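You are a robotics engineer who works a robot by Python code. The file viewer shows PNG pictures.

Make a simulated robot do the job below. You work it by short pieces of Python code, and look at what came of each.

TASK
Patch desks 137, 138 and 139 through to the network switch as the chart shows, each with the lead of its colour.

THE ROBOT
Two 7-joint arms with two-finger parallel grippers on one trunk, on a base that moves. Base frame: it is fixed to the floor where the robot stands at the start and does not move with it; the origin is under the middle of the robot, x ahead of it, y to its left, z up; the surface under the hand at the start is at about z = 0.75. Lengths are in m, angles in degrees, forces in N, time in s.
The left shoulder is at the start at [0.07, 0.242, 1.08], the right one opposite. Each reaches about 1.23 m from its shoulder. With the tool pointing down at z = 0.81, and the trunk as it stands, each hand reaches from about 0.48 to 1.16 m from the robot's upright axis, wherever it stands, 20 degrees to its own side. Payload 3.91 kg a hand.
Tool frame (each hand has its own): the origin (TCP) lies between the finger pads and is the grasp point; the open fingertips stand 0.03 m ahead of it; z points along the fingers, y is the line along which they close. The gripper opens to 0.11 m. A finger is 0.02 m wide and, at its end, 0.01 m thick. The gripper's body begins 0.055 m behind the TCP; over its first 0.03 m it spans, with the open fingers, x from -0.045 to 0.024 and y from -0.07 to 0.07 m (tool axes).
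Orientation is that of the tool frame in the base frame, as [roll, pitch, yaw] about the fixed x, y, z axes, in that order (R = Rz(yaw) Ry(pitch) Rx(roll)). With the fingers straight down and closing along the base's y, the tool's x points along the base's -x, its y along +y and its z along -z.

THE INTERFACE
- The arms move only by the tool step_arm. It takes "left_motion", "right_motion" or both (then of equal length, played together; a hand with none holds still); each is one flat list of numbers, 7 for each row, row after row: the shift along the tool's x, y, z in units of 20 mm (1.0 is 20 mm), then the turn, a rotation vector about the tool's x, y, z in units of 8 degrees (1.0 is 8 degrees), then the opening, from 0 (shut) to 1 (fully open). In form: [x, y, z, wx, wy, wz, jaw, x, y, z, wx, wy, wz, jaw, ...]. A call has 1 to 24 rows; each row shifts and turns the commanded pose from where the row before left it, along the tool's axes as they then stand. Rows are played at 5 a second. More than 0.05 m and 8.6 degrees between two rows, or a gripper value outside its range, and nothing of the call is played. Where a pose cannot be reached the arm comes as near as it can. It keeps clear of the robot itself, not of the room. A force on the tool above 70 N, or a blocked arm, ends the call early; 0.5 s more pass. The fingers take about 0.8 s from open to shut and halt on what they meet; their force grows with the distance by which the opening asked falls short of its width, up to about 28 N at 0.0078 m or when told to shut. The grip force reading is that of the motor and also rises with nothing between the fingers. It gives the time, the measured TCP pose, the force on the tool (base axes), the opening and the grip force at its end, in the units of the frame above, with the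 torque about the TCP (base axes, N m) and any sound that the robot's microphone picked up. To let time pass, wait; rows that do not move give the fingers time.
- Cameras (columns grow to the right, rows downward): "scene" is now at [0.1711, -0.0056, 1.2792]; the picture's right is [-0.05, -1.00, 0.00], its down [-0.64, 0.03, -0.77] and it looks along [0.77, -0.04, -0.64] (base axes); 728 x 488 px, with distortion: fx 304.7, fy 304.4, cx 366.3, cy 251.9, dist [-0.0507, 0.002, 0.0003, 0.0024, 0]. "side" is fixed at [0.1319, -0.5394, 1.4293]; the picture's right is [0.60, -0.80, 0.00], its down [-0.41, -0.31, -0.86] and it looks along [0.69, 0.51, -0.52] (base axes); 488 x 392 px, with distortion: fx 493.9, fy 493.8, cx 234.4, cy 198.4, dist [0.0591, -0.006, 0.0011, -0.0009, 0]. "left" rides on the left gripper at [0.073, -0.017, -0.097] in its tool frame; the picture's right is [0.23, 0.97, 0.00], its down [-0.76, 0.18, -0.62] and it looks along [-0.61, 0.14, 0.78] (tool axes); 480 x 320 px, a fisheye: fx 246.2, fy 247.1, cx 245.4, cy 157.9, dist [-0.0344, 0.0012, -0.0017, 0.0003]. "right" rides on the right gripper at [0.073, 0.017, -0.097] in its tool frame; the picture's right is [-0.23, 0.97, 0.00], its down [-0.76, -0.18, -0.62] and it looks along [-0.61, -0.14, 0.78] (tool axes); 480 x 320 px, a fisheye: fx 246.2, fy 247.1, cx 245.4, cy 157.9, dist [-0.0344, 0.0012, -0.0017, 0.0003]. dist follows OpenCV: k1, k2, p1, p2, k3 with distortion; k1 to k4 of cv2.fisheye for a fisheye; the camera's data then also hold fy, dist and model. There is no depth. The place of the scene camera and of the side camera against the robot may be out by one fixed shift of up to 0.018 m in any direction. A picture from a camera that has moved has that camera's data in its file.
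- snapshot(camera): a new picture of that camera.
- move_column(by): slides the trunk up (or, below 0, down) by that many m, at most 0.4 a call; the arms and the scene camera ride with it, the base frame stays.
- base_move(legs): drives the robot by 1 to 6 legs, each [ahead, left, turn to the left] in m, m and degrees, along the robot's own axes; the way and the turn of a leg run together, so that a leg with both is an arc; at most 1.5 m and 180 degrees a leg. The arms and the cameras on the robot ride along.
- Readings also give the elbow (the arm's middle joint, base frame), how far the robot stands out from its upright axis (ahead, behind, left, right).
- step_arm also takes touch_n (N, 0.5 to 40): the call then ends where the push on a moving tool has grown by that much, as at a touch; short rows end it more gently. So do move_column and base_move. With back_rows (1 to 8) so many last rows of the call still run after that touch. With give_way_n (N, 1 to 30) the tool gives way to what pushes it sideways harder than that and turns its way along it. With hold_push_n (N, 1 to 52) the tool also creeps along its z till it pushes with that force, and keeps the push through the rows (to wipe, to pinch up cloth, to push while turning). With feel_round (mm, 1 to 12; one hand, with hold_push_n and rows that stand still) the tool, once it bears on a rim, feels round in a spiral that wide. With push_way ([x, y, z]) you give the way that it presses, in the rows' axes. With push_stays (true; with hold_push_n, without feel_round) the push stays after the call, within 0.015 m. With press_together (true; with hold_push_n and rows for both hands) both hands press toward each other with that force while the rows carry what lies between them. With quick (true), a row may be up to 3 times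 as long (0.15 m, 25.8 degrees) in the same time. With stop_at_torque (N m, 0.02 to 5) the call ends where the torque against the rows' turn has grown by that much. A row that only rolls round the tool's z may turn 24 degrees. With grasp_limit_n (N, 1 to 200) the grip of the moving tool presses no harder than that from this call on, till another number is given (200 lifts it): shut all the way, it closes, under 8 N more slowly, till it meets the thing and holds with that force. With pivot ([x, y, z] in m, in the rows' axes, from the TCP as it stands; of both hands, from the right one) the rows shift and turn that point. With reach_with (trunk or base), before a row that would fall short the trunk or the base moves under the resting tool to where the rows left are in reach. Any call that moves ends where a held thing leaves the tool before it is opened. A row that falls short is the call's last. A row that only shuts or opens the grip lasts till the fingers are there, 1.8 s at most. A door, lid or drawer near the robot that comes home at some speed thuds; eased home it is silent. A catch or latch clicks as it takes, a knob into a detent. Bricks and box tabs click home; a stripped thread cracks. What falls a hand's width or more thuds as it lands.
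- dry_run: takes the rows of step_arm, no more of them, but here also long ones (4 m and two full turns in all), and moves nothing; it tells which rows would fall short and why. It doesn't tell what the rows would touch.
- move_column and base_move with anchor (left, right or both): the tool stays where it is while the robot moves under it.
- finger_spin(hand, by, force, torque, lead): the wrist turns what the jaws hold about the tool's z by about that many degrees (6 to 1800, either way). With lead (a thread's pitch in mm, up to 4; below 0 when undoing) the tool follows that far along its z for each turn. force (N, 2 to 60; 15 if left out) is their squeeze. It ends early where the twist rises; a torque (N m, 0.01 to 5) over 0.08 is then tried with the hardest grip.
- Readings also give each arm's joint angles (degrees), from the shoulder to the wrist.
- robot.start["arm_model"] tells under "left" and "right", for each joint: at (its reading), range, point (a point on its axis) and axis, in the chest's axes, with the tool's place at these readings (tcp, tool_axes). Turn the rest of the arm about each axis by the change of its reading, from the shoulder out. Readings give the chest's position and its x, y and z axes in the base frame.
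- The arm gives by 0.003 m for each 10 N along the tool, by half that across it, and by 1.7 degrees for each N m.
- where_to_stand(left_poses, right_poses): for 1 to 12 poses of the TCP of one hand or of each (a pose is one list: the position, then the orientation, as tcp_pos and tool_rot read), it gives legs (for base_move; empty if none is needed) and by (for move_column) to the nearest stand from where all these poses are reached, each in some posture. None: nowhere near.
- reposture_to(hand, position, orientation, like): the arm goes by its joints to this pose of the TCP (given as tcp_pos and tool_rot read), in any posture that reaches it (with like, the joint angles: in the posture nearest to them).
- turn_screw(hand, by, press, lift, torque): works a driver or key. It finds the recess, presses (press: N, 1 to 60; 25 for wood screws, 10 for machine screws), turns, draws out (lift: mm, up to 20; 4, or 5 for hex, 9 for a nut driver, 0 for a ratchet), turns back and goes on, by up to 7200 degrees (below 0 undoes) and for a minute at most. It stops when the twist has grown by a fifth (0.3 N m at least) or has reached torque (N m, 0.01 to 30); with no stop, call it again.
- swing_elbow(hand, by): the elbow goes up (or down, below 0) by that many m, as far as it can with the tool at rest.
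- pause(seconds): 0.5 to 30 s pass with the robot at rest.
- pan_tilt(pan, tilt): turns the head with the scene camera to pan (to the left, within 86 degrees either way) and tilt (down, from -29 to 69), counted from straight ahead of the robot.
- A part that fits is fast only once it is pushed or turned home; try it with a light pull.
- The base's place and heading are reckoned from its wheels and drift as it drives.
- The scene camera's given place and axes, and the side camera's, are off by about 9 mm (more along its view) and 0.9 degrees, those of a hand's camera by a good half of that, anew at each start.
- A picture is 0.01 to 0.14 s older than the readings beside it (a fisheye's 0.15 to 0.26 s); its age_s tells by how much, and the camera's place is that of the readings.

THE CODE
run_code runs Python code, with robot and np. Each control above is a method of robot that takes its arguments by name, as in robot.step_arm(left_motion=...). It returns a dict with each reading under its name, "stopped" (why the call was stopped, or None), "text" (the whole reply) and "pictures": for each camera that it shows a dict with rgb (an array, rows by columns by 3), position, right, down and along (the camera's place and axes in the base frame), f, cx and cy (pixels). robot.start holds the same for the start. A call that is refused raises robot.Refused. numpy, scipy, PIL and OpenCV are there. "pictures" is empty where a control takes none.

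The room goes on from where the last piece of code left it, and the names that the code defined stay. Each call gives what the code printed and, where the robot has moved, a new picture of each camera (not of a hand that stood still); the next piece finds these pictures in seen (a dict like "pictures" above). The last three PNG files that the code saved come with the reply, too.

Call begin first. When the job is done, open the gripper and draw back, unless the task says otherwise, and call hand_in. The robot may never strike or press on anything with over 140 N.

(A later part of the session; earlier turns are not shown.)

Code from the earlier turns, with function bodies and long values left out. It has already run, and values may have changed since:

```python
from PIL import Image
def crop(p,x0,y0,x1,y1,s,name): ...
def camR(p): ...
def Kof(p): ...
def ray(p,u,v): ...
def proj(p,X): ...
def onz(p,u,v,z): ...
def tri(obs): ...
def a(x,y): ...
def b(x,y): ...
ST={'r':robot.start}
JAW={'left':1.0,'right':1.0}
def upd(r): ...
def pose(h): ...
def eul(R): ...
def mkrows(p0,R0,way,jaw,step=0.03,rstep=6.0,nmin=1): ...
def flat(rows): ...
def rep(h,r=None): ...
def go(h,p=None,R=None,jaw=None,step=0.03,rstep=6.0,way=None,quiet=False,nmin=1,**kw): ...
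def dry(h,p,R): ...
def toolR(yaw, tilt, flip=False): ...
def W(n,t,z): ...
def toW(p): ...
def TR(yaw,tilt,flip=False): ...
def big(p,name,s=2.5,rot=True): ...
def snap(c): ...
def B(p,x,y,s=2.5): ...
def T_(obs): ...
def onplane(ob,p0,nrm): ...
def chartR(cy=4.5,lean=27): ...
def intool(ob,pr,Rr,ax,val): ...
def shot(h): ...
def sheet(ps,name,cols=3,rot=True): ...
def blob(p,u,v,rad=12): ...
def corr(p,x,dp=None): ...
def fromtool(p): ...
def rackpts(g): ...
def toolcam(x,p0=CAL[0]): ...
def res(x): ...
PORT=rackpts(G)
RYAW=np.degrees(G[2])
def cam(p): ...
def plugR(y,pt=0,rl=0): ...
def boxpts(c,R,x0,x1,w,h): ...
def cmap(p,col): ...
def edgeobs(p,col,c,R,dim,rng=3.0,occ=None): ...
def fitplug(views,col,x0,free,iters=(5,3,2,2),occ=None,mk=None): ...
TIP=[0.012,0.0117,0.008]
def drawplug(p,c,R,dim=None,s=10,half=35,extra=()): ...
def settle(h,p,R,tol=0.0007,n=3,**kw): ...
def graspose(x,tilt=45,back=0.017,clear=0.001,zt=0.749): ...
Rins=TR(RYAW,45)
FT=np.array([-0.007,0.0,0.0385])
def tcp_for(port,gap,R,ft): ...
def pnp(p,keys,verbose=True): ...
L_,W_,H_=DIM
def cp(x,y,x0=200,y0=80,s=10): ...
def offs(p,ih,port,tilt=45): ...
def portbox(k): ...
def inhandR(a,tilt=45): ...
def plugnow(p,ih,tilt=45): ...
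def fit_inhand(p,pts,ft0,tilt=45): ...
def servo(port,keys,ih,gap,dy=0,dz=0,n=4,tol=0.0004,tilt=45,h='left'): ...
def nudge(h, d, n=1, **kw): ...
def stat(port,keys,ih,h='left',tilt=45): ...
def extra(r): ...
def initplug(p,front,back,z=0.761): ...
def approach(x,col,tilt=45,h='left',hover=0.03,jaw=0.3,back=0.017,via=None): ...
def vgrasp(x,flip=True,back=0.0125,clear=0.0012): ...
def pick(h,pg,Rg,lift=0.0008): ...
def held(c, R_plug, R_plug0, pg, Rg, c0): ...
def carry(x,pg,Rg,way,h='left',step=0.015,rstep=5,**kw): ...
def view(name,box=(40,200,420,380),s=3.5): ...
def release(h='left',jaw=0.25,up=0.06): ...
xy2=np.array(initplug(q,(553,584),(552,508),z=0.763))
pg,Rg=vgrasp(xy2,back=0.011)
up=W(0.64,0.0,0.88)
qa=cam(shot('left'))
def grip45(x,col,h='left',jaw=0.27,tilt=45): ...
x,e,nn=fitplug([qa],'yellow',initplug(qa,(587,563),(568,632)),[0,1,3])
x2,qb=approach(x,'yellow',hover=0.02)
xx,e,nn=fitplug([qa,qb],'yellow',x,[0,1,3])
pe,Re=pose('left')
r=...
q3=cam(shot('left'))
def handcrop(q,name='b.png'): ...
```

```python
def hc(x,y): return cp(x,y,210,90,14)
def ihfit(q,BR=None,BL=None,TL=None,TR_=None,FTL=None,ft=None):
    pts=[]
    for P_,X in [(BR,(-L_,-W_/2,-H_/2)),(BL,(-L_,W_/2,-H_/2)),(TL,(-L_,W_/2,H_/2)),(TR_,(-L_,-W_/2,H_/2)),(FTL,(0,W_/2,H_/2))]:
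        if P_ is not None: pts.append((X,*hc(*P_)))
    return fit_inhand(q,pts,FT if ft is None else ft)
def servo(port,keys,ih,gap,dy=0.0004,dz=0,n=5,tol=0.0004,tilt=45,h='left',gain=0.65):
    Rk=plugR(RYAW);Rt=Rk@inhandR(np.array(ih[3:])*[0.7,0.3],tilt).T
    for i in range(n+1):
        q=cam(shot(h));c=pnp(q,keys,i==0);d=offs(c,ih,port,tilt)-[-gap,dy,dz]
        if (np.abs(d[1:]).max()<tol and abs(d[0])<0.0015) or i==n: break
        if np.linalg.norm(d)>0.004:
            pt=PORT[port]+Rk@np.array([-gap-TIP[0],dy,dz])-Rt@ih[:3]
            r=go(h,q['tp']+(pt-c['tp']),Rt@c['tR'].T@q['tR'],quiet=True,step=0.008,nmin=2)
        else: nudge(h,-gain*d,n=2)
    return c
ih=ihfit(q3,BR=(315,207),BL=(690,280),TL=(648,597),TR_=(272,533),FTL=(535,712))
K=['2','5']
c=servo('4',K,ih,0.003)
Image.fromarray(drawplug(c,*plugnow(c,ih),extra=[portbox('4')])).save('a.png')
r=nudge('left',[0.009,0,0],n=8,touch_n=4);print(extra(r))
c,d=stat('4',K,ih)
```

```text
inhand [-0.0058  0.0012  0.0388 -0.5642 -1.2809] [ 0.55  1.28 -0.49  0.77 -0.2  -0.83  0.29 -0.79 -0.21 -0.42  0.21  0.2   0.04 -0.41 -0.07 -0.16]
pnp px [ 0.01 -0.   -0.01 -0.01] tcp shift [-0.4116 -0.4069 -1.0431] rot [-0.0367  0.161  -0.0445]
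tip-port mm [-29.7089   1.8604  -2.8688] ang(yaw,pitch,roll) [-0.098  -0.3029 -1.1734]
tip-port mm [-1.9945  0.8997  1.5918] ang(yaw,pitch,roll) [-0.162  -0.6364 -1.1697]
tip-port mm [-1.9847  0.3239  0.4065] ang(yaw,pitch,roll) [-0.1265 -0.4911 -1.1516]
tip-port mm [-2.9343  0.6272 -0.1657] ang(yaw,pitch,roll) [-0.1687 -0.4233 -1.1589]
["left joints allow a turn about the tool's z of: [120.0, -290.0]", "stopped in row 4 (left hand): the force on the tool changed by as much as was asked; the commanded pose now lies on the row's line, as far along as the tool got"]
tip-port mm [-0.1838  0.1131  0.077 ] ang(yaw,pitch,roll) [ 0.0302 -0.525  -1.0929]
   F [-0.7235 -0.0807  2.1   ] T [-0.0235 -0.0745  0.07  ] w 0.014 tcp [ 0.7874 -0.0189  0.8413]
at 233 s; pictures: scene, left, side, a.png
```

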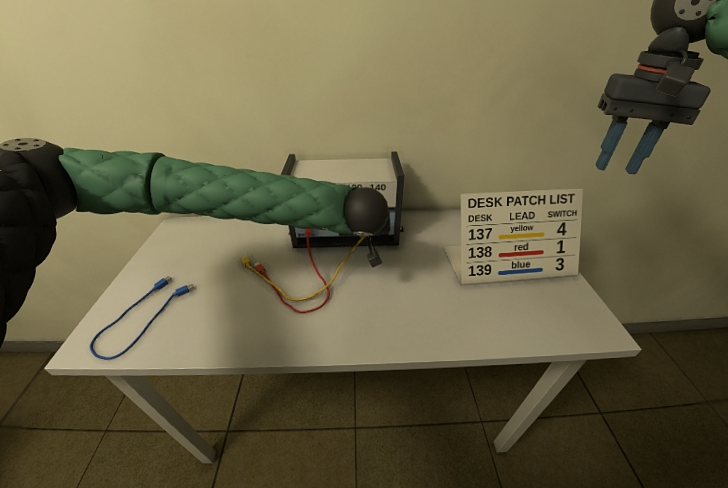

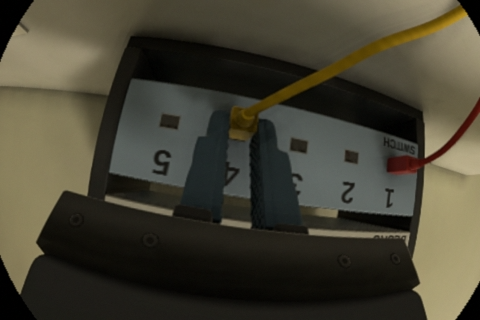

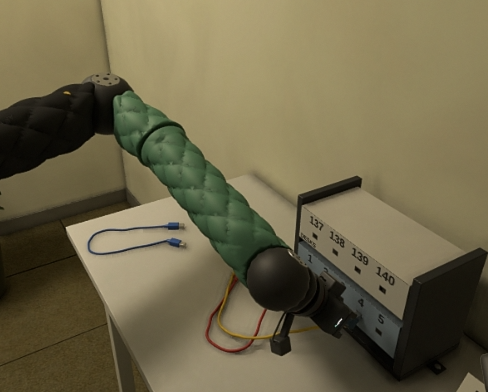

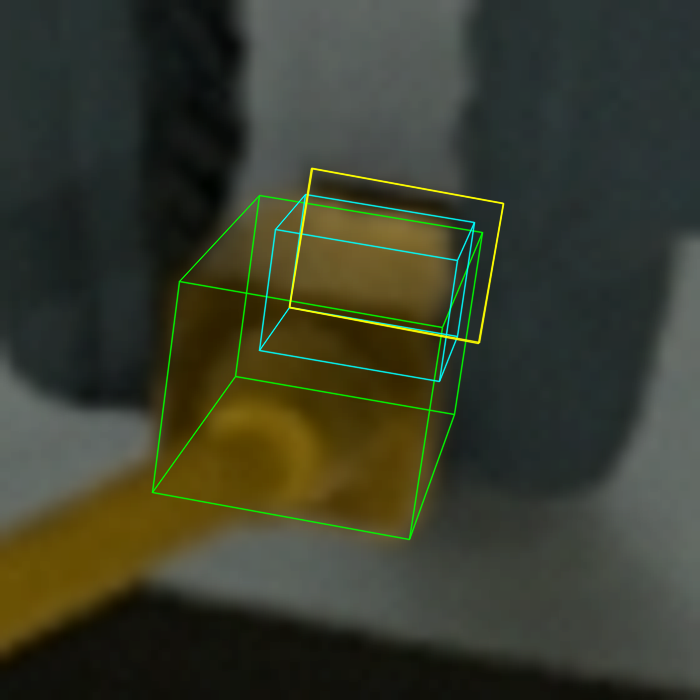

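```python
r=nudge('left',[0.0,0,0.0006],n=2);c,d=stat('4',K,ih)
r=nudge('left',[0.006,0,0],n=6,touch_n=8);print(extra(r))
c,d=stat('4',K,ih)
Image.fromarray(drawplug(c,*plugnow(c,ih),extra=[portbox('4')])).save('a.png')
```

```text
tip-port mm [-0.4789 -0.4118  0.1972] ang(yaw,pitch,roll) [-0.1182 -0.4175 -1.14  ]
   F [ 0.5646 -0.8493 -0.3   ] T [ 0.0147  0.0168 -0.01  ] w 0.014 tcp [ 0.7874 -0.0188  0.8415]
["left joints allow a turn about the tool's z of: [120.0, -290.0]"]
tip-port mm [4.5732 0.0838 0.2641] ang(yaw,pitch,roll) [-0.2174 -0.087  -1.2052]
   F [-3.5133  0.3962 -1.7   ] T [-0.0036  0.1931 -0.01  ] w 0.014 tcp [ 0.7918 -0.0177  0.8423]
at 236 s; pictures: scene, left, side, a.png
```

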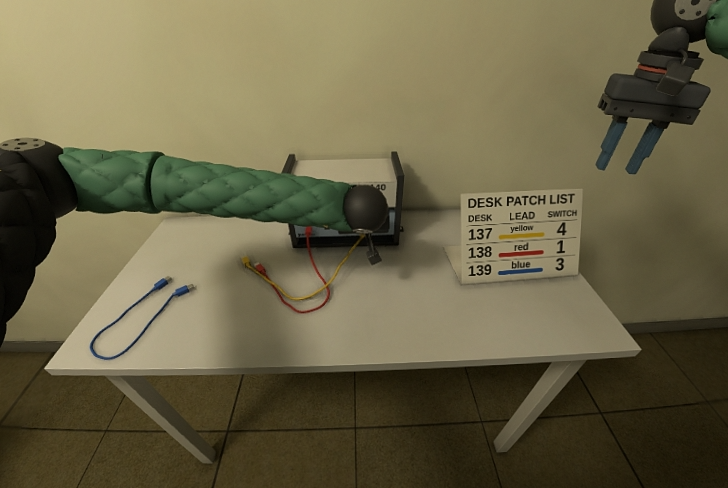

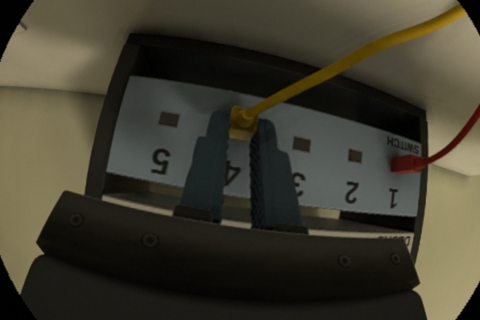

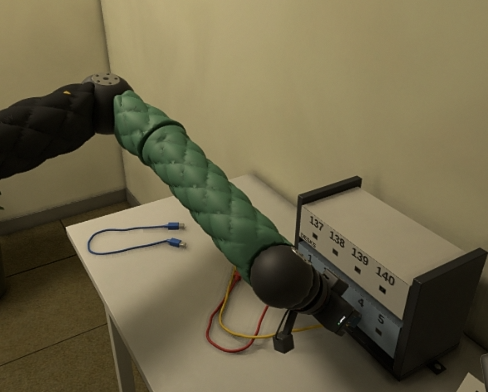

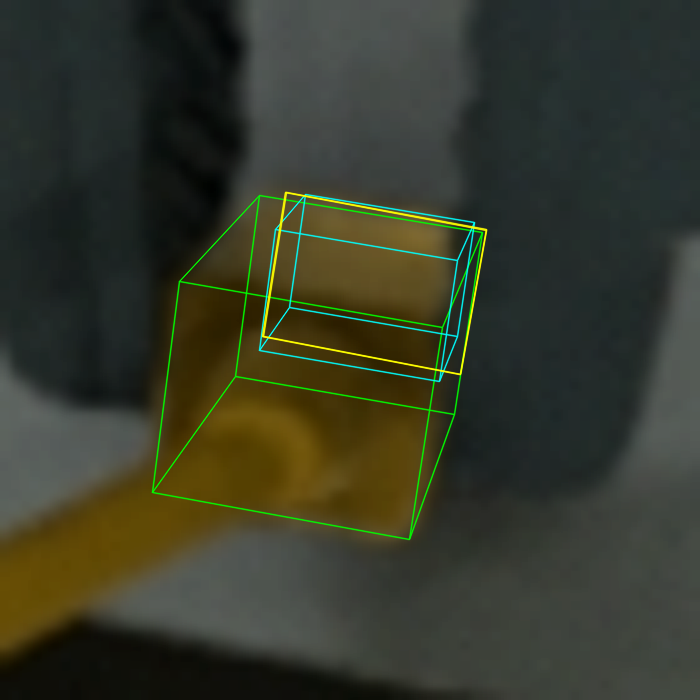

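```python
def home(port,K,ih,d,h='left'):
    r=nudge(h,[0.0155-d[0],0,-0.0003],n=10,touch_n=15);print(extra(r)[1:],plugR(RYAW).T@np.array(r[h+'_ft_force']))
    c,d=stat(port,K,ih,h)
    return c,d
def pulltest(port,K,ih,h='left'):
    for k in range(6):
        F=plugR(RYAW).T@np.array(ST['r'][h+'_ft_force'])
        if F[0]>4.5: break
        r=nudge(h,[-min(0.003,(6-F[0])*0.0004),F[1]*0.00015,F[2]*0.00015],n=2);print(extra(r)[1:]);c,d=stat(port,K,ih,h)
    F=plugR(RYAW).T@np.array(ST['r'][h+'_ft_force'])
    r=nudge(h,[F[0]*0.0004,F[1]*0.00015,F[2]*0.00015],n=2);return stat(port,K,ih,h)
c,d=home('4',K,ih,d)
if d[0]>0.0105: c,d=pulltest('4',K,ih)
```

```text
['heard: snap'] [-12.4732  -0.6856   0.6   ]
tip-port mm [11.2186  0.1998  0.1335] ang(yaw,pitch,roll) [ 0.0578  0.204  -1.2368]
   F [-13.2726  -0.5812   0.9   ] T [-0.0377  0.2764 -0.05  ] w 0.014 tcp [ 0.7991 -0.0177  0.8422]
[]
tip-port mm [11.198   0.2105  0.1755] ang(yaw,pitch,roll) [-0.0258  0.006  -1.2896]
   F [-5.4585 -2.2394 -1.3   ] T [-0.0629  0.1796 -0.14  ] w 0.014 tcp [ 0.799  -0.0176  0.8421]
[]
tip-port mm [11.215   0.2234  0.1748] ang(yaw,pitch,roll) [ 0.138  -0.2931 -1.2491]
   F [-0.7354 -0.8421 -2.5   ] T [-0.0119  0.0816 -0.04  ] w 0.014 tcp [ 0.7988 -0.0177  0.8419]
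[]
tip-port mm [11.214   0.2289  0.1562] ang(yaw,pitch,roll) [ 0.3126 -0.5882 -1.1998]
   F [ 4.8844 -0.0498 -1.8   ] T [ 0.0076 -0.0185 -0.02  ] w 0.014 tcp [ 0.7987 -0.0178  0.8417]
tip-port mm [11.1738  0.2265  0.1287] ang(yaw,pitch,roll) [ 0.3868 -0.5831 -1.1292]
   F [0.204  2.1374 1.4   ] T [ 0.0657 -0.0811  0.05  ] w 0.014 tcp [ 0.7987 -0.0179  0.8417]
at 243 s; pictures: scene, left, side
```

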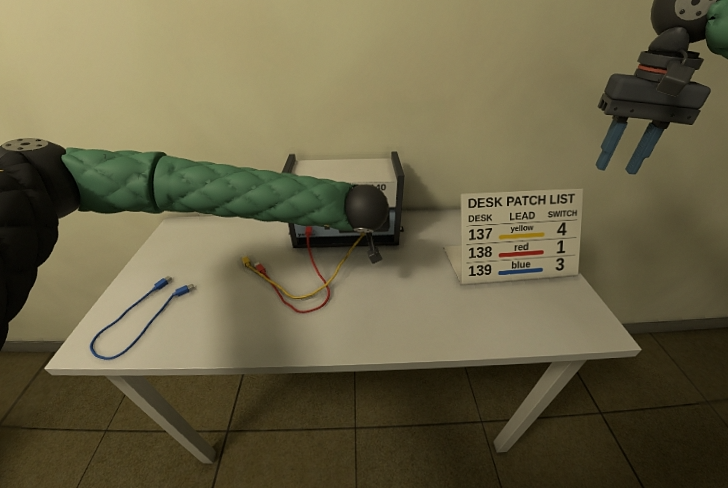

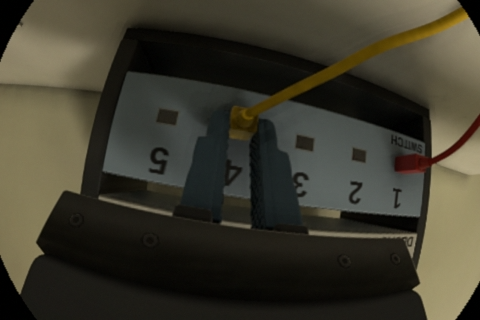

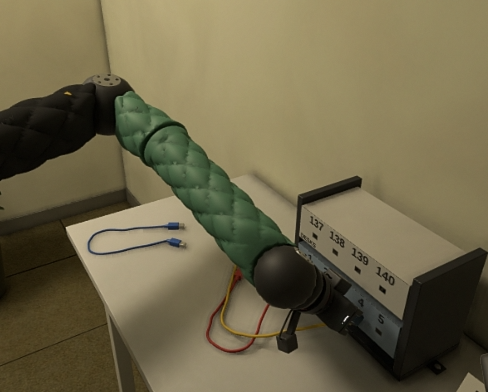

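```python
def letgo(h='left'):
    JAW[h]=0.26;nudge(h,[0,0,0],n=3);r=nudge(h,[-0.03,0,0.04],n=4);print(extra(r)[1:])
letgo()
r=go('left',way=[(W(0.70,0.1,0.93),TR(0,35)),(W(0.76,0.26,0.87),TR(15,10))],jaw=0.7)
qa=cam(shot('left'));big(qa,'a.png');view('b.png')
```

```text
[]
left t 248.6 p [0.7997, -0.0608, 0.8694] rot [-180.0, 9.8, 171.4] F [-0.8, -0.7, -0.5] T [0.04, -0.01, 0.01] w 0.0766 gf 0.0 stop None
  err mm [-1.1611  1.0185 -0.6   ] deg [ 0.0294  0.1978 -0.3   ]
at 249 s; pictures: scene, left, side, a.png, b.png
```

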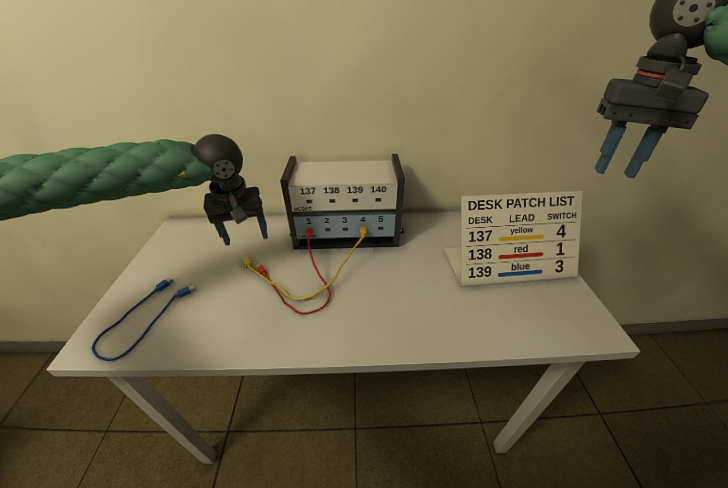

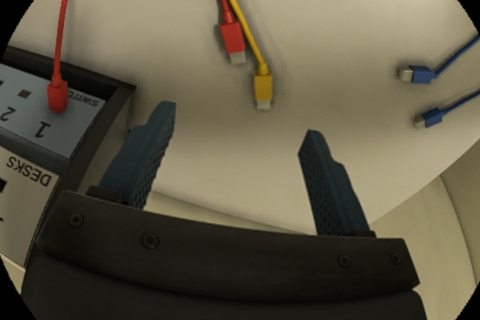

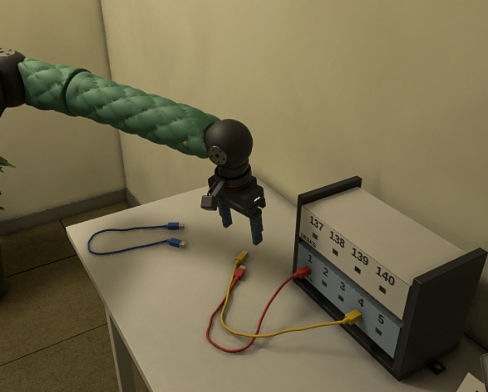

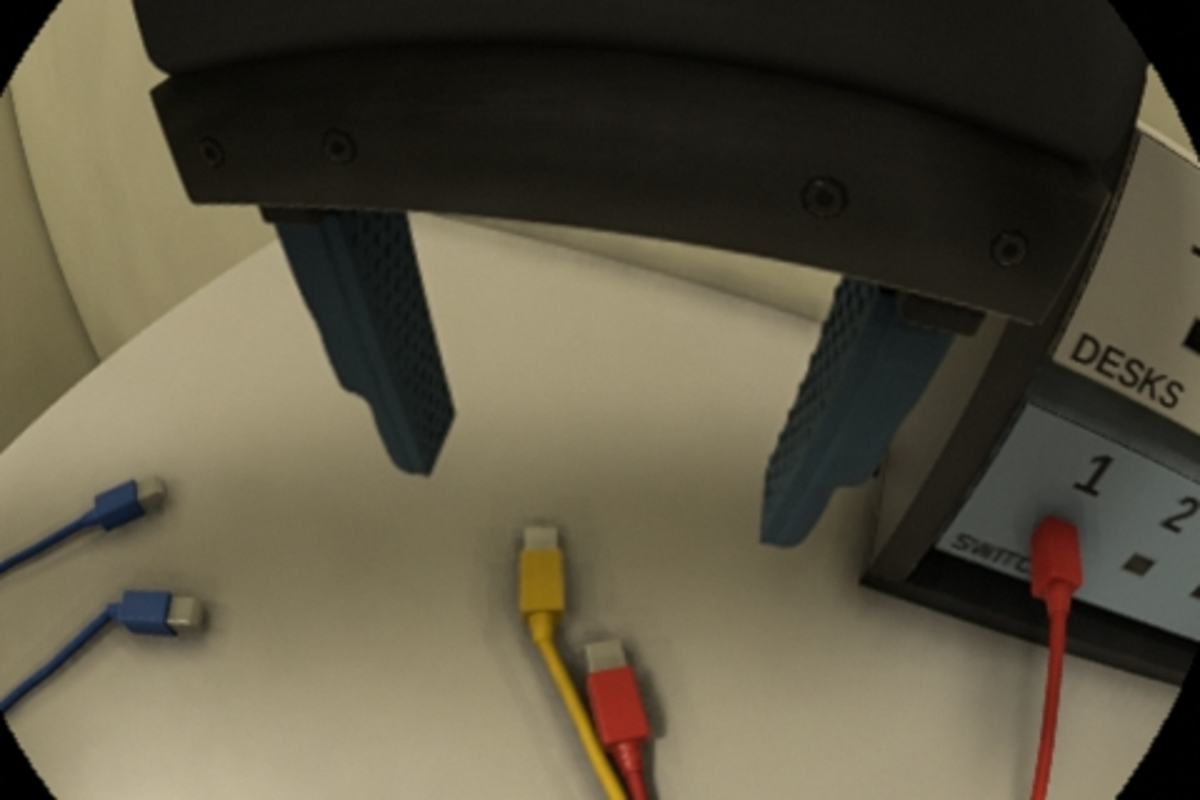

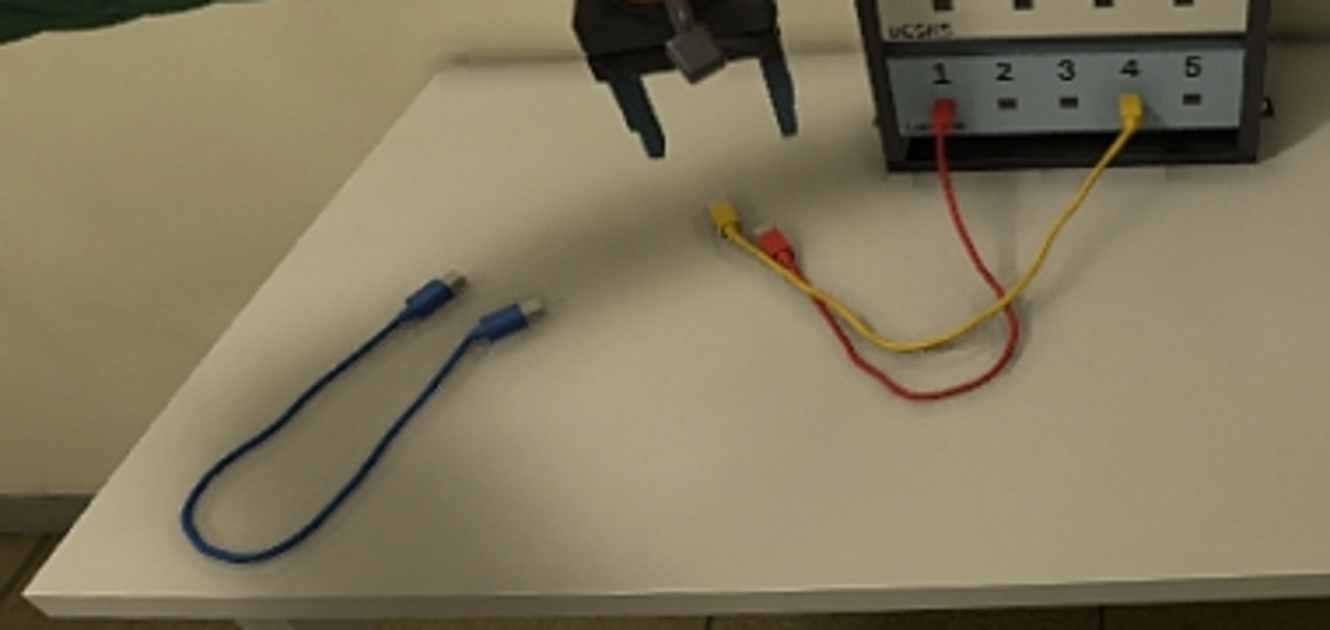

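```python
xb1=np.array(initplug(qa,(134,487),(98,498)));xb2=np.array(initplug(qa,(168,600),(123,597)));print(xb1,xb2)
up=W(0.72,0.40,0.88)
r=go('left',way=[(up,TR(40,0)),(up,TR(130,0)),(W(0.69,0.45,0.84),TR(135,0))],rstep=8,jaw=0.6)
q=cam(shot('left'));big(q,'a.png')
```

```text
[  0.7061   0.4739   0.7555 -37.846    0.       0.       0.025    0.0143   0.012 ] [  0.6811   0.4055   0.7555 -54.1783   0.       0.       0.025    0.0143   0.012 ]
left t 253.9 p [0.8137, 0.1393, 0.8405] rot [179.7, -0.1, -68.1] F [-0.3, -0.3, -0.2] T [0.01, -0.01, -0.02] w 0.0654 gf 0.0 stop None
  err mm [ 1.9765 -1.0745  0.5   ] deg [-0.2043  0.2414  0.1997]
at 254 s; pictures: scene, left, side, a.png
```

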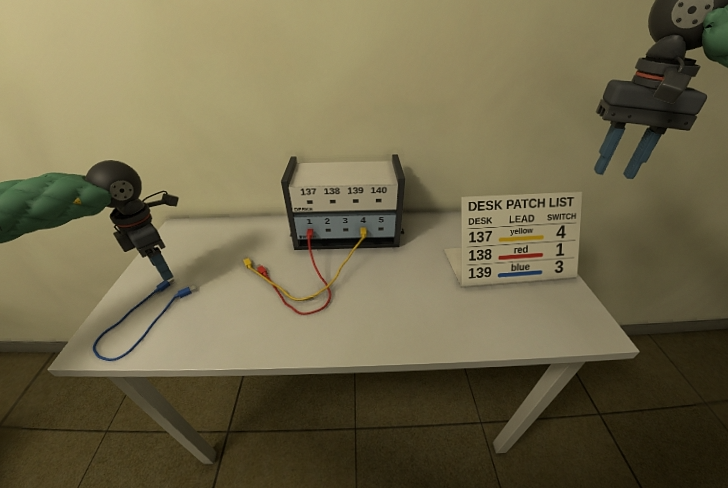

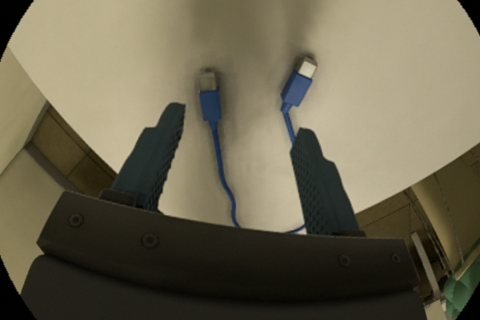

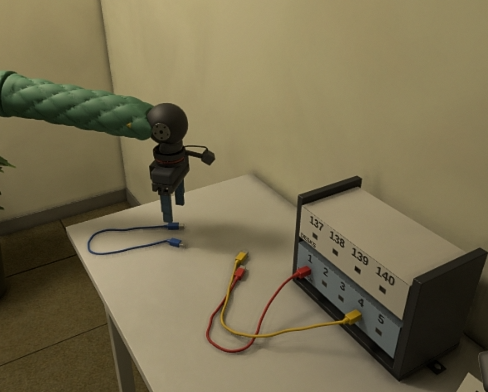

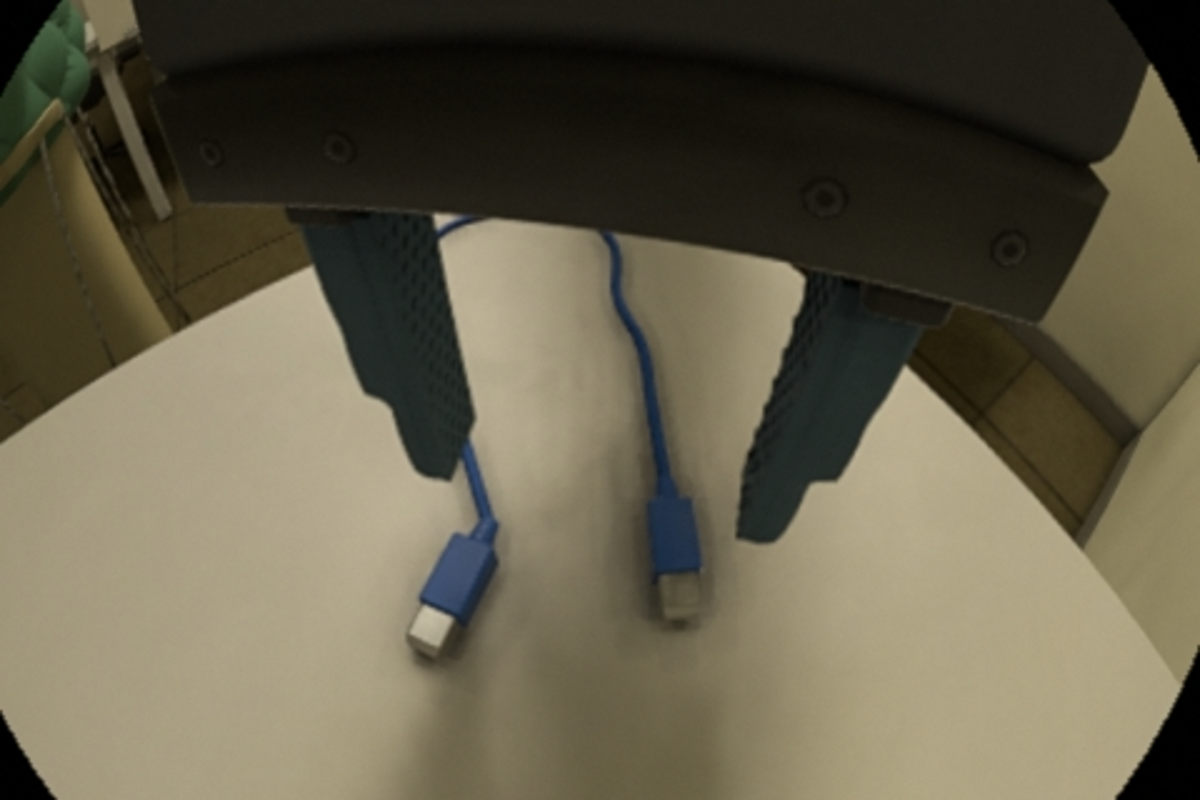

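```python
xb1=np.array(initplug(q,(678,570),(671,499)));xb2=np.array(initplug(q,(440,607),(474,538)));print(xb1,xb2)
pg,Rg=vgrasp(xb2);r=go('left',pg+[0,0,0.022],Rg,jaw=0.3,quiet=True);pick('left',pg,Rg)
r=carry(xb2,pg,Rg,[(xb2[0],xb2[1],0.785,xb2[3],0),(0.675,0.34,0.785,-5,0),(0.675,0.34,0.765,-5,0)]);release()
view('a.png')
r=go('left',W(xb1[0]-0.01,xb1[1],0.84),TR(xb1[3]+180,0),jaw=0.5,quiet=True)
q=cam(shot('left'));big(q,'b.png')
```

```text
[  0.7073   0.4675   0.7555 -30.6991   0.       0.       0.025    0.0143   0.012 ] [  0.6801   0.3994   0.7555 -51.6152   0.       0.       0.025    0.0143   0.012 ]
settle 1 err [-0.9331  0.909   1.1   ] [ 0.1697 -0.3758 -0.0845] F [-0.301  -0.5652 -0.1   ]
touch True [0.5645 0.4652 0.2   ]
left t 260.6 p [0.7791, 0.1098, 0.7806] rot [-179.9, 0.1, -75.0] F [0.0, 0.6, -0.3] T [-0.01, 0.01, 0.0] w 0.0141 gf 27.9 stop None
left t 263.9 p [0.7432, 0.0509, 0.7914] rot [-180.0, 0.1, -28.2] F [-0.1, 0.2, 1.0] T [0.0, 0.01, 0.0] w 0.0142 gf 28.0 stop None
  err mm [-0.2308 -0.3047  1.2   ] deg [0.0473 0.0881 0.1   ]
down True [0.6624 0.3408 0.7805]
at 270 s; pictures: scene, left, side, a.png, b.png
```

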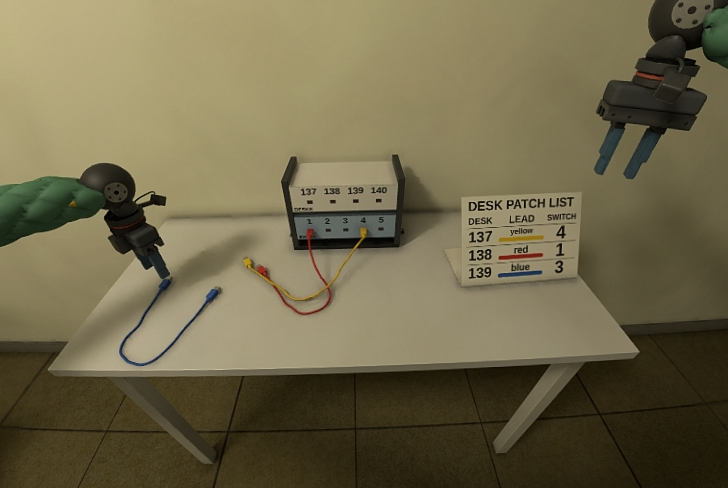

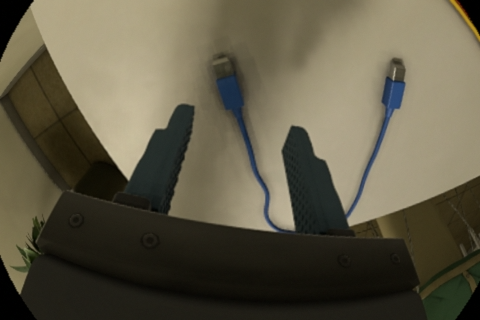

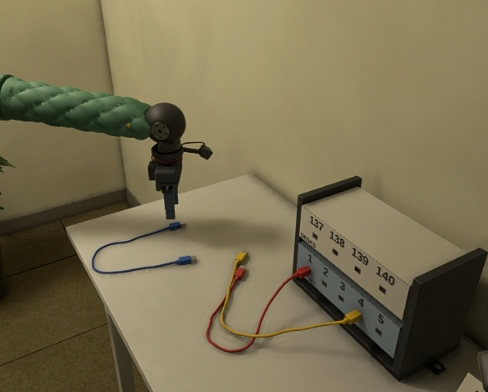

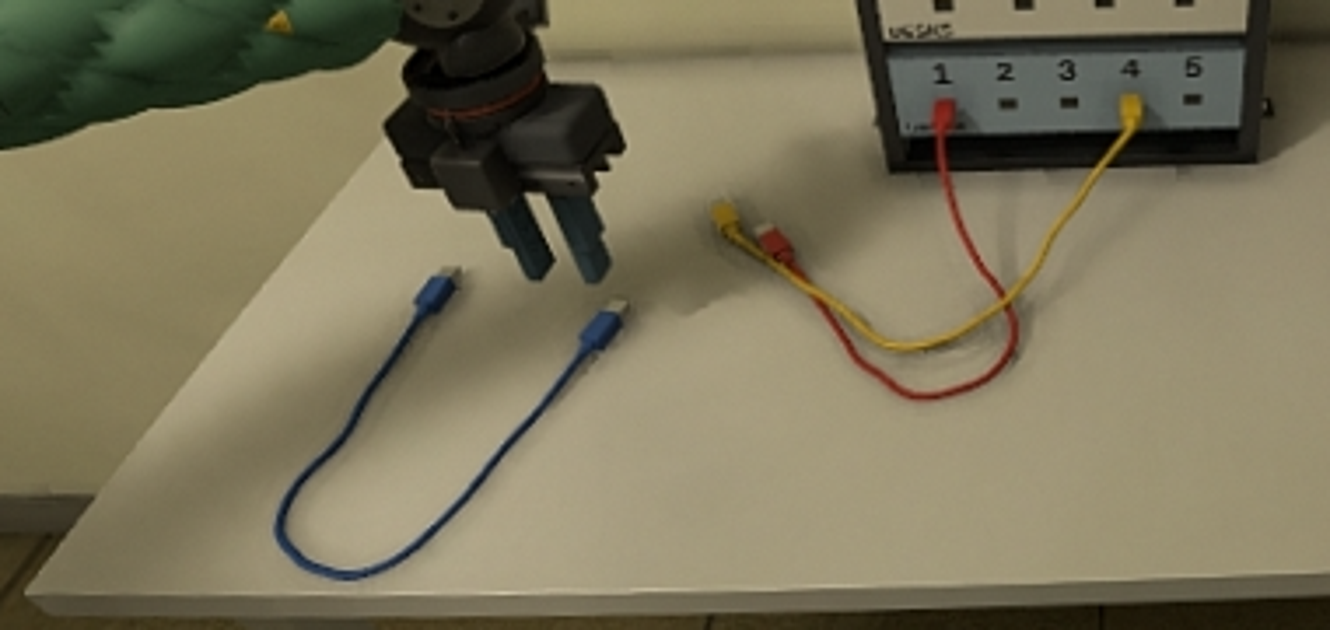

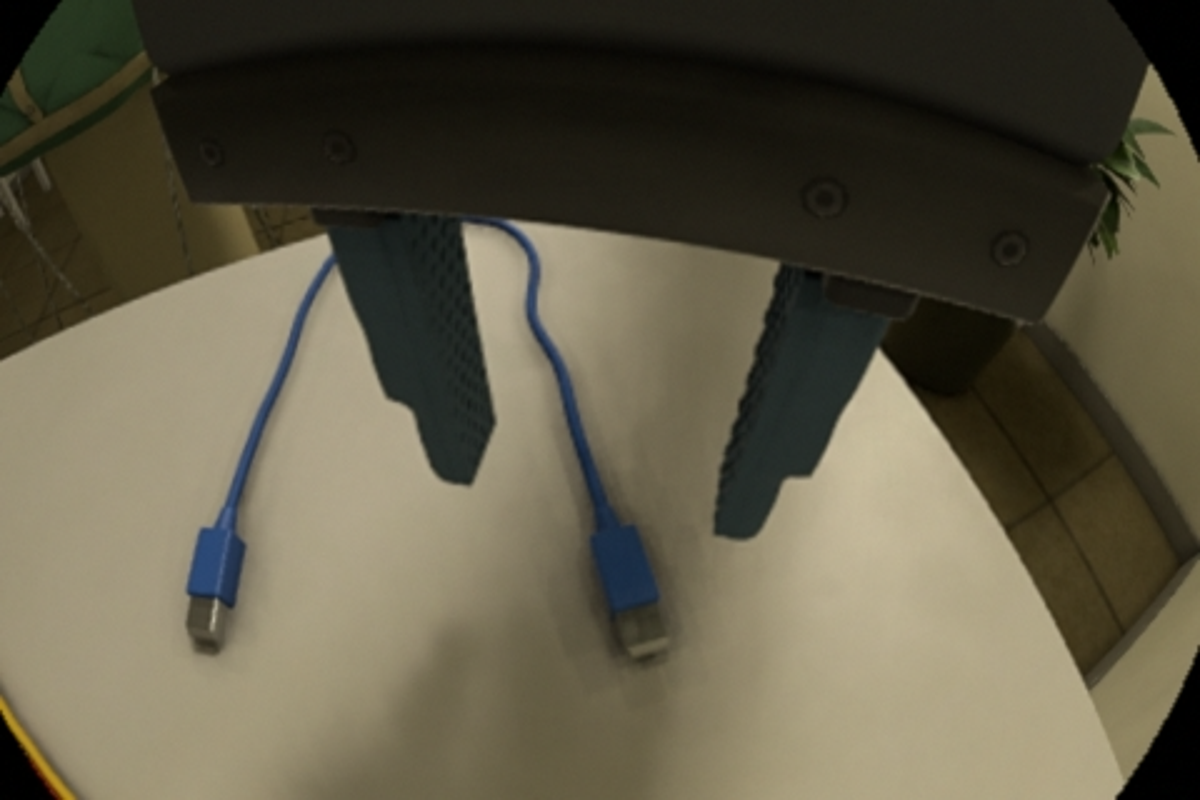

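```python
xb1=np.array(initplug(q,(636,607),(615,531)));xb2=np.array(initplug(q,(205,594),(218,530)));print(xb1,xb2)
pg,Rg=vgrasp(xb1);r=go('left',pg+[0,0,0.022],Rg,jaw=0.3,quiet=True);pick('left',pg,Rg)
r=carry(xb1,pg,Rg,[(xb1[0],xb1[1],0.785,xb1[3],0),(0.83,0.41,0.785,0,0),(0.835,0.35,0.785,5,0),(0.835,0.35,0.765,5,0)]);release()
up=W(0.72,0.35,0.88)
r=go('left',way=[(up,TR(150,0)),(up,TR(60,0)),(up,TR(0,0)),(W(0.655,0.34,0.84),TR(-5,15))],jaw=0.4,rstep=8);print(r['left_joint angles'])
qa=cam(shot('left'));big(qa,'a.png');view('b.png')
```

```text
[ 0.7134  0.4713  0.7555 -5.1382  0.      0.      0.025   0.0143  0.012 ] [  0.6757   0.3354   0.7555 -13.5889   0.       0.       0.025    0.0143   0.012 ]
settle 1 err [ 0.7543  1.1785 -1.5   ] [-0.1086 -0.0906 -0.0619] F [-0.0382 -0.6697  0.2   ]
touch True [ 1.8464 -0.0932 -0.5   ]
left t 276.5 p [0.8323, 0.1572, 0.781] rot [-179.6, 0.2, -28.3] F [-0.5, 0.3, 0.0] T [0.01, 0.04, 0.01] w 0.0138 gf 28.1 stop None
left t 281.2 p [0.8949, -0.0051, 0.7906] rot [179.8, 0.4, -18.3] F [0.5, 0.2, -1.2] T [-0.04, 0.01, 0.02] w 0.0137 gf 28.7 stop None
  err mm [ 1.4242 -0.2006  0.4   ] deg [-0.0643  0.4426  0.0007]
down True [0.823  0.3484 0.7814]
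left t 291.6 p [0.733, 0.0504, 0.8404] rot [180.0, 15.0, 151.6] F [-0.4, -0.5, 0.0] T [-0.04, -0.02, 0.0] w 0.044 gf 0.0 stop None
  err mm [-3.0679 -2.7895  0.4   ] deg [ 0.  -0.  -0.1]
[87.9, 69.3, -94.1, 126.0, -106.5, 76.1, -126.6]
at 292 s; pictures: scene, left, side, a.png, b.png
```

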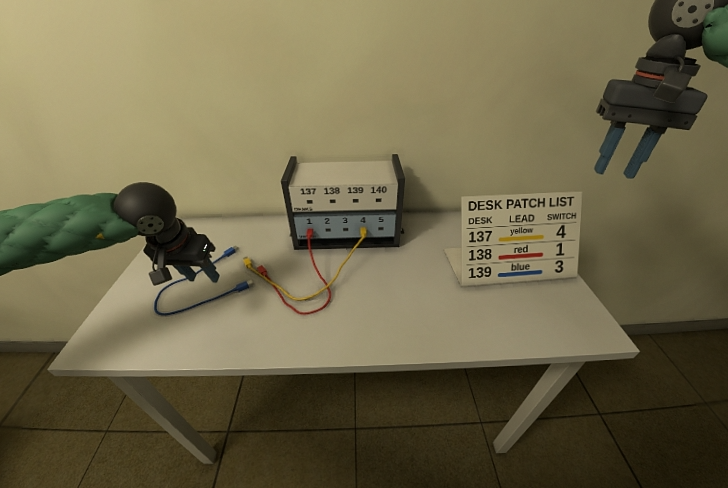

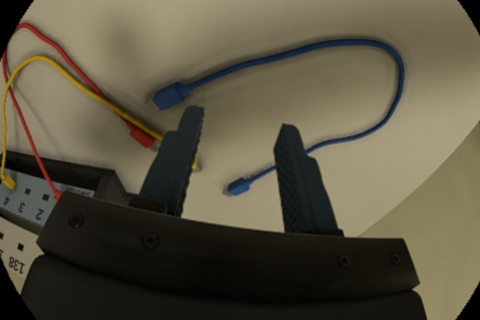

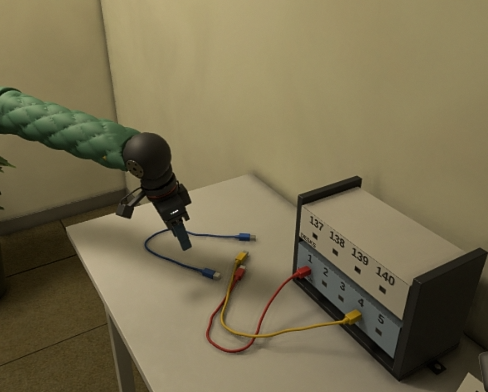

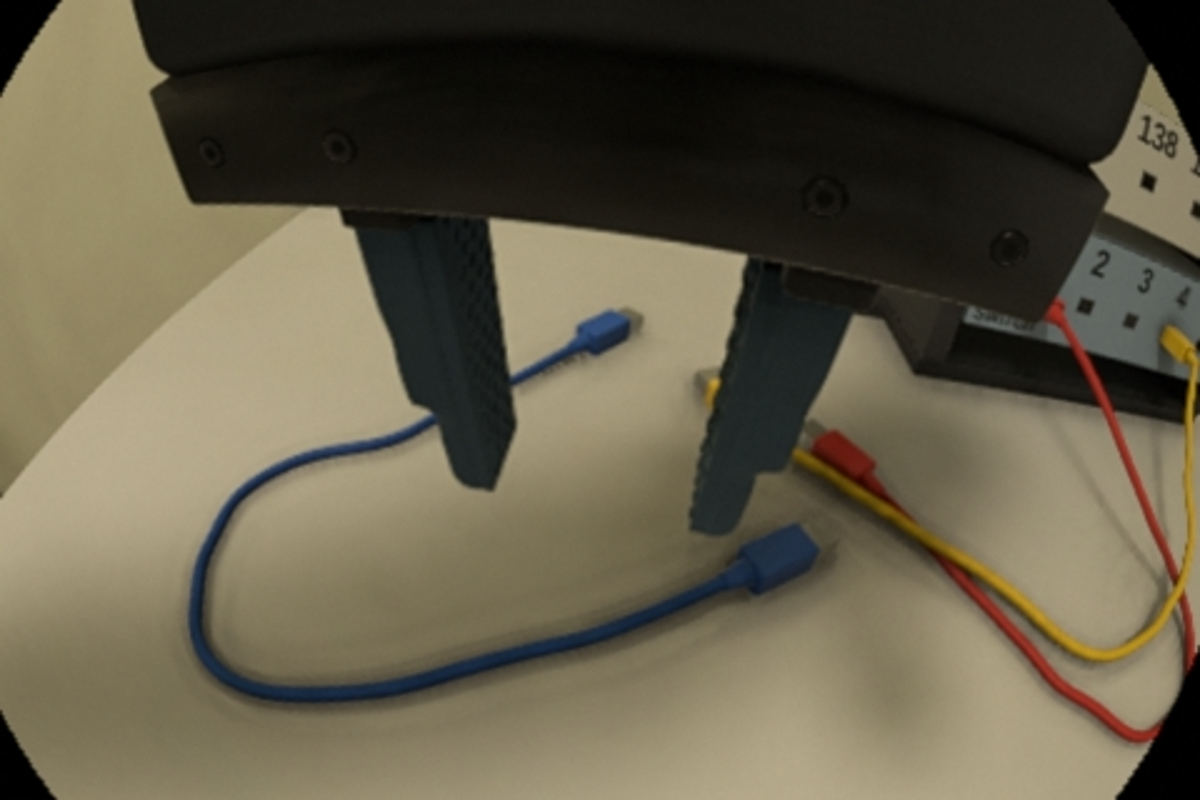

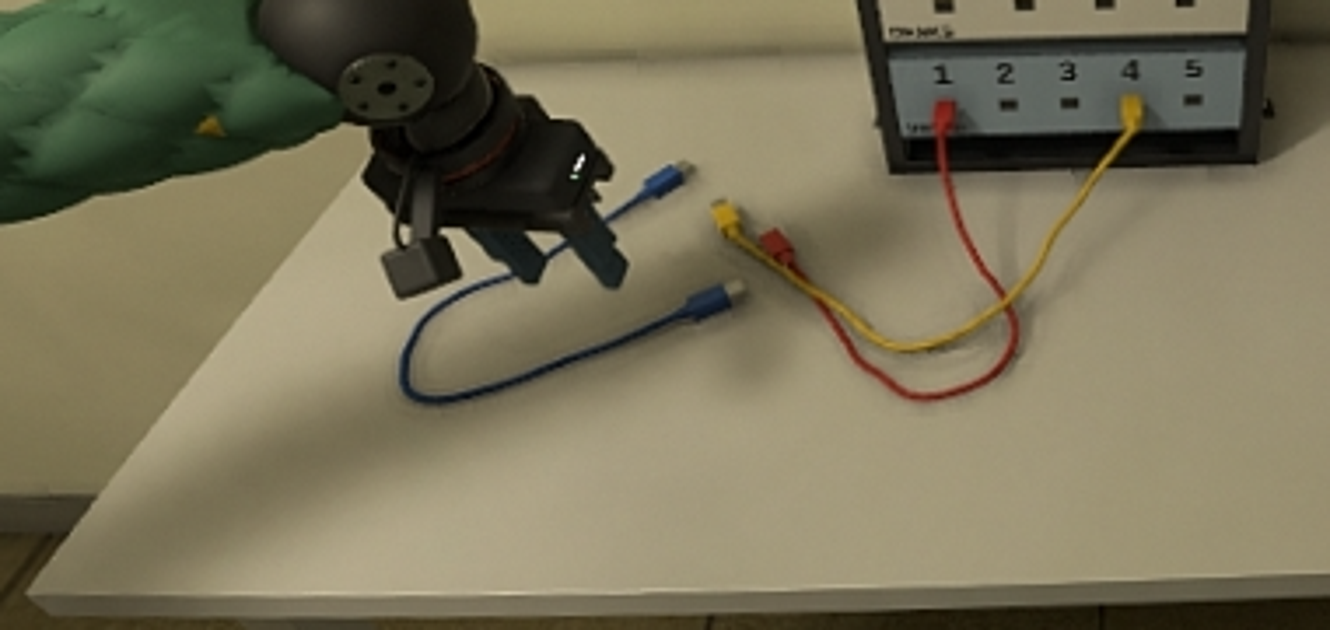

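```python
x,e,nn=fitplug([qa],'blue',initplug(qa,(808,535),(750,556)),[0,1,3]);print(x,e,nn)
Image.fromarray(drawplug(qa,W(*x[:3]),plugR(*x[3:6]),s=8)).save('a.png')
print(dry('left',*graspose(x)))
```

```text
[  0.6958   0.2646   0.7555 -56.9075   0.       0.       0.025    0.0143   0.012 ] 0.21458831005265575 [39]
left hand would fall short: row 8 (row 8: joint 3, 7 at its end (1 is at the shoulder); short by 0.01 m and 8.0 degrees; another posture of the arm reaches the last pose; with reach_with the robot looks for a place from which the rows are in reach)
at 292 s; pictures: scene, side, a.png
```

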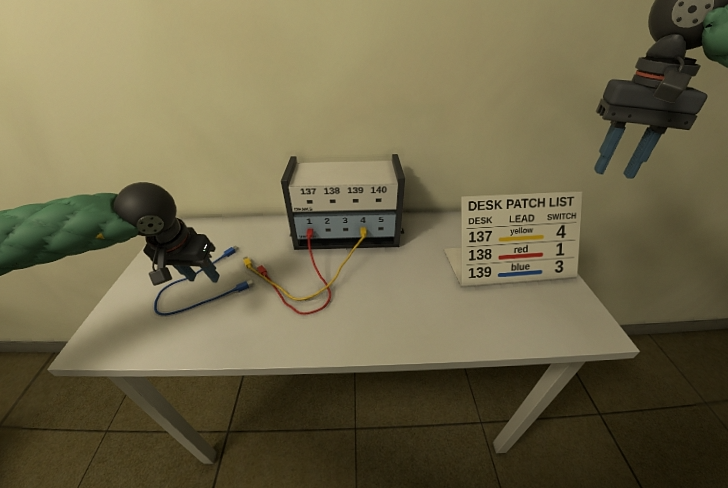

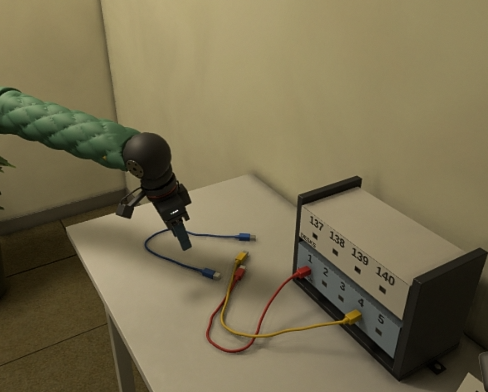

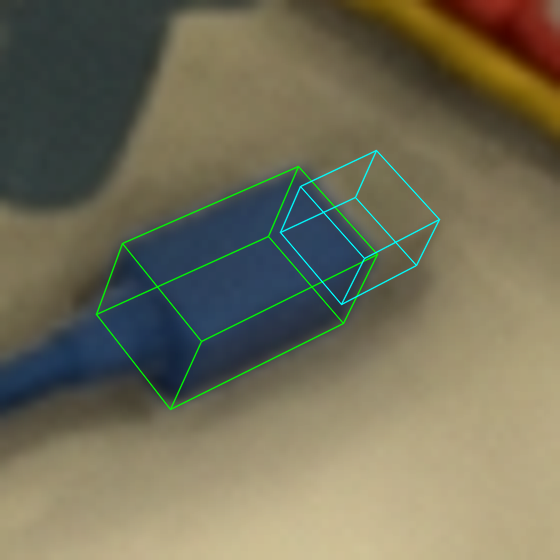

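```python
for yw in (-50,-46,-42):
    y=x.copy();y[3]=yw;print(yw,dry('left',*graspose(y))[:150])
```

```text
-50 every row is in reach
-46 every row is in reach
-42 every row is in reach
at 292 s; pictures: scene, side
```

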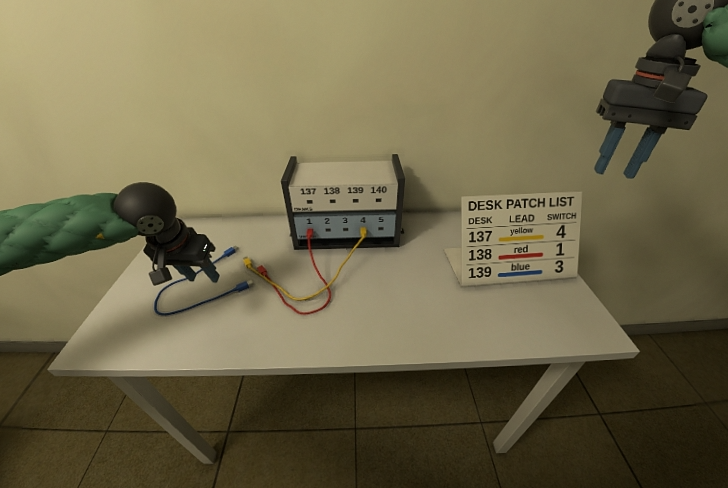

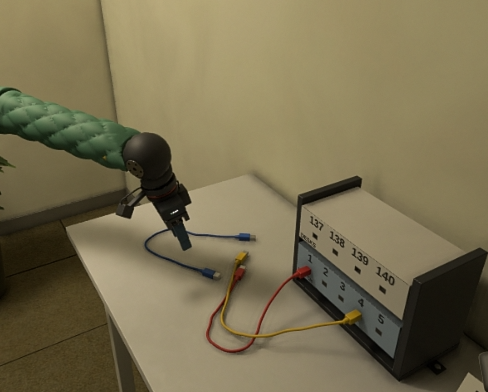

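```python
y=x.copy();y[3]=-49
mid=W(*x[:3])-plugR(x[3])[:,0]*0.0135;y[:3]=toW(mid+plugR(y[3])[:,0]*0.0135)
pg,Rg=graspose(y,zt=0.7495)
r=go('left',pg+[0,0,0.03],Rg,jaw=0.29);print(r['left_joint angles'])
q,q2,ft=grip45(y,'blue',jaw=0.29);print(ST['r']['left_joint angles'])
```

```text
left t 295.5 p [0.7367, -0.0026, 0.8069] rot [-180.0, 44.8, 107.8] F [-0.4, -0.1, 0.2] T [0.0, 0.04, 0.0] w 0.0319 gf 0.0 stop None
  err mm [ 0.667  -0.5197 -1.8843] deg [0.1905 0.061  0.1   ]
[99.6, 71.9, -117.5, 124.5, -104.4, 28.3, -171.9]
settle 1 err [-0.5636  1.4779 -2.0843] [ 0.0123  0.2916 -0.5118] F [-0.5383 -0.0141  0.3   ]
touch True [ 0.0861 -2.0531  0.3157]
front in tool (prior) [-0.0059 -0.      0.0372]
left t 301.6 p [0.7359, -0.0025, 0.7777] rot [-180.0, 44.9, 107.7] F [0.6, -0.6, 0.9] T [-0.04, -0.05, -0.01] w 0.0138 gf 27.9 stop None
[96.4, 71.2, -117.5, 123.6, -108.2, 26.1, -170.1]
at 302 s; pictures: scene, left, side, g.png
```

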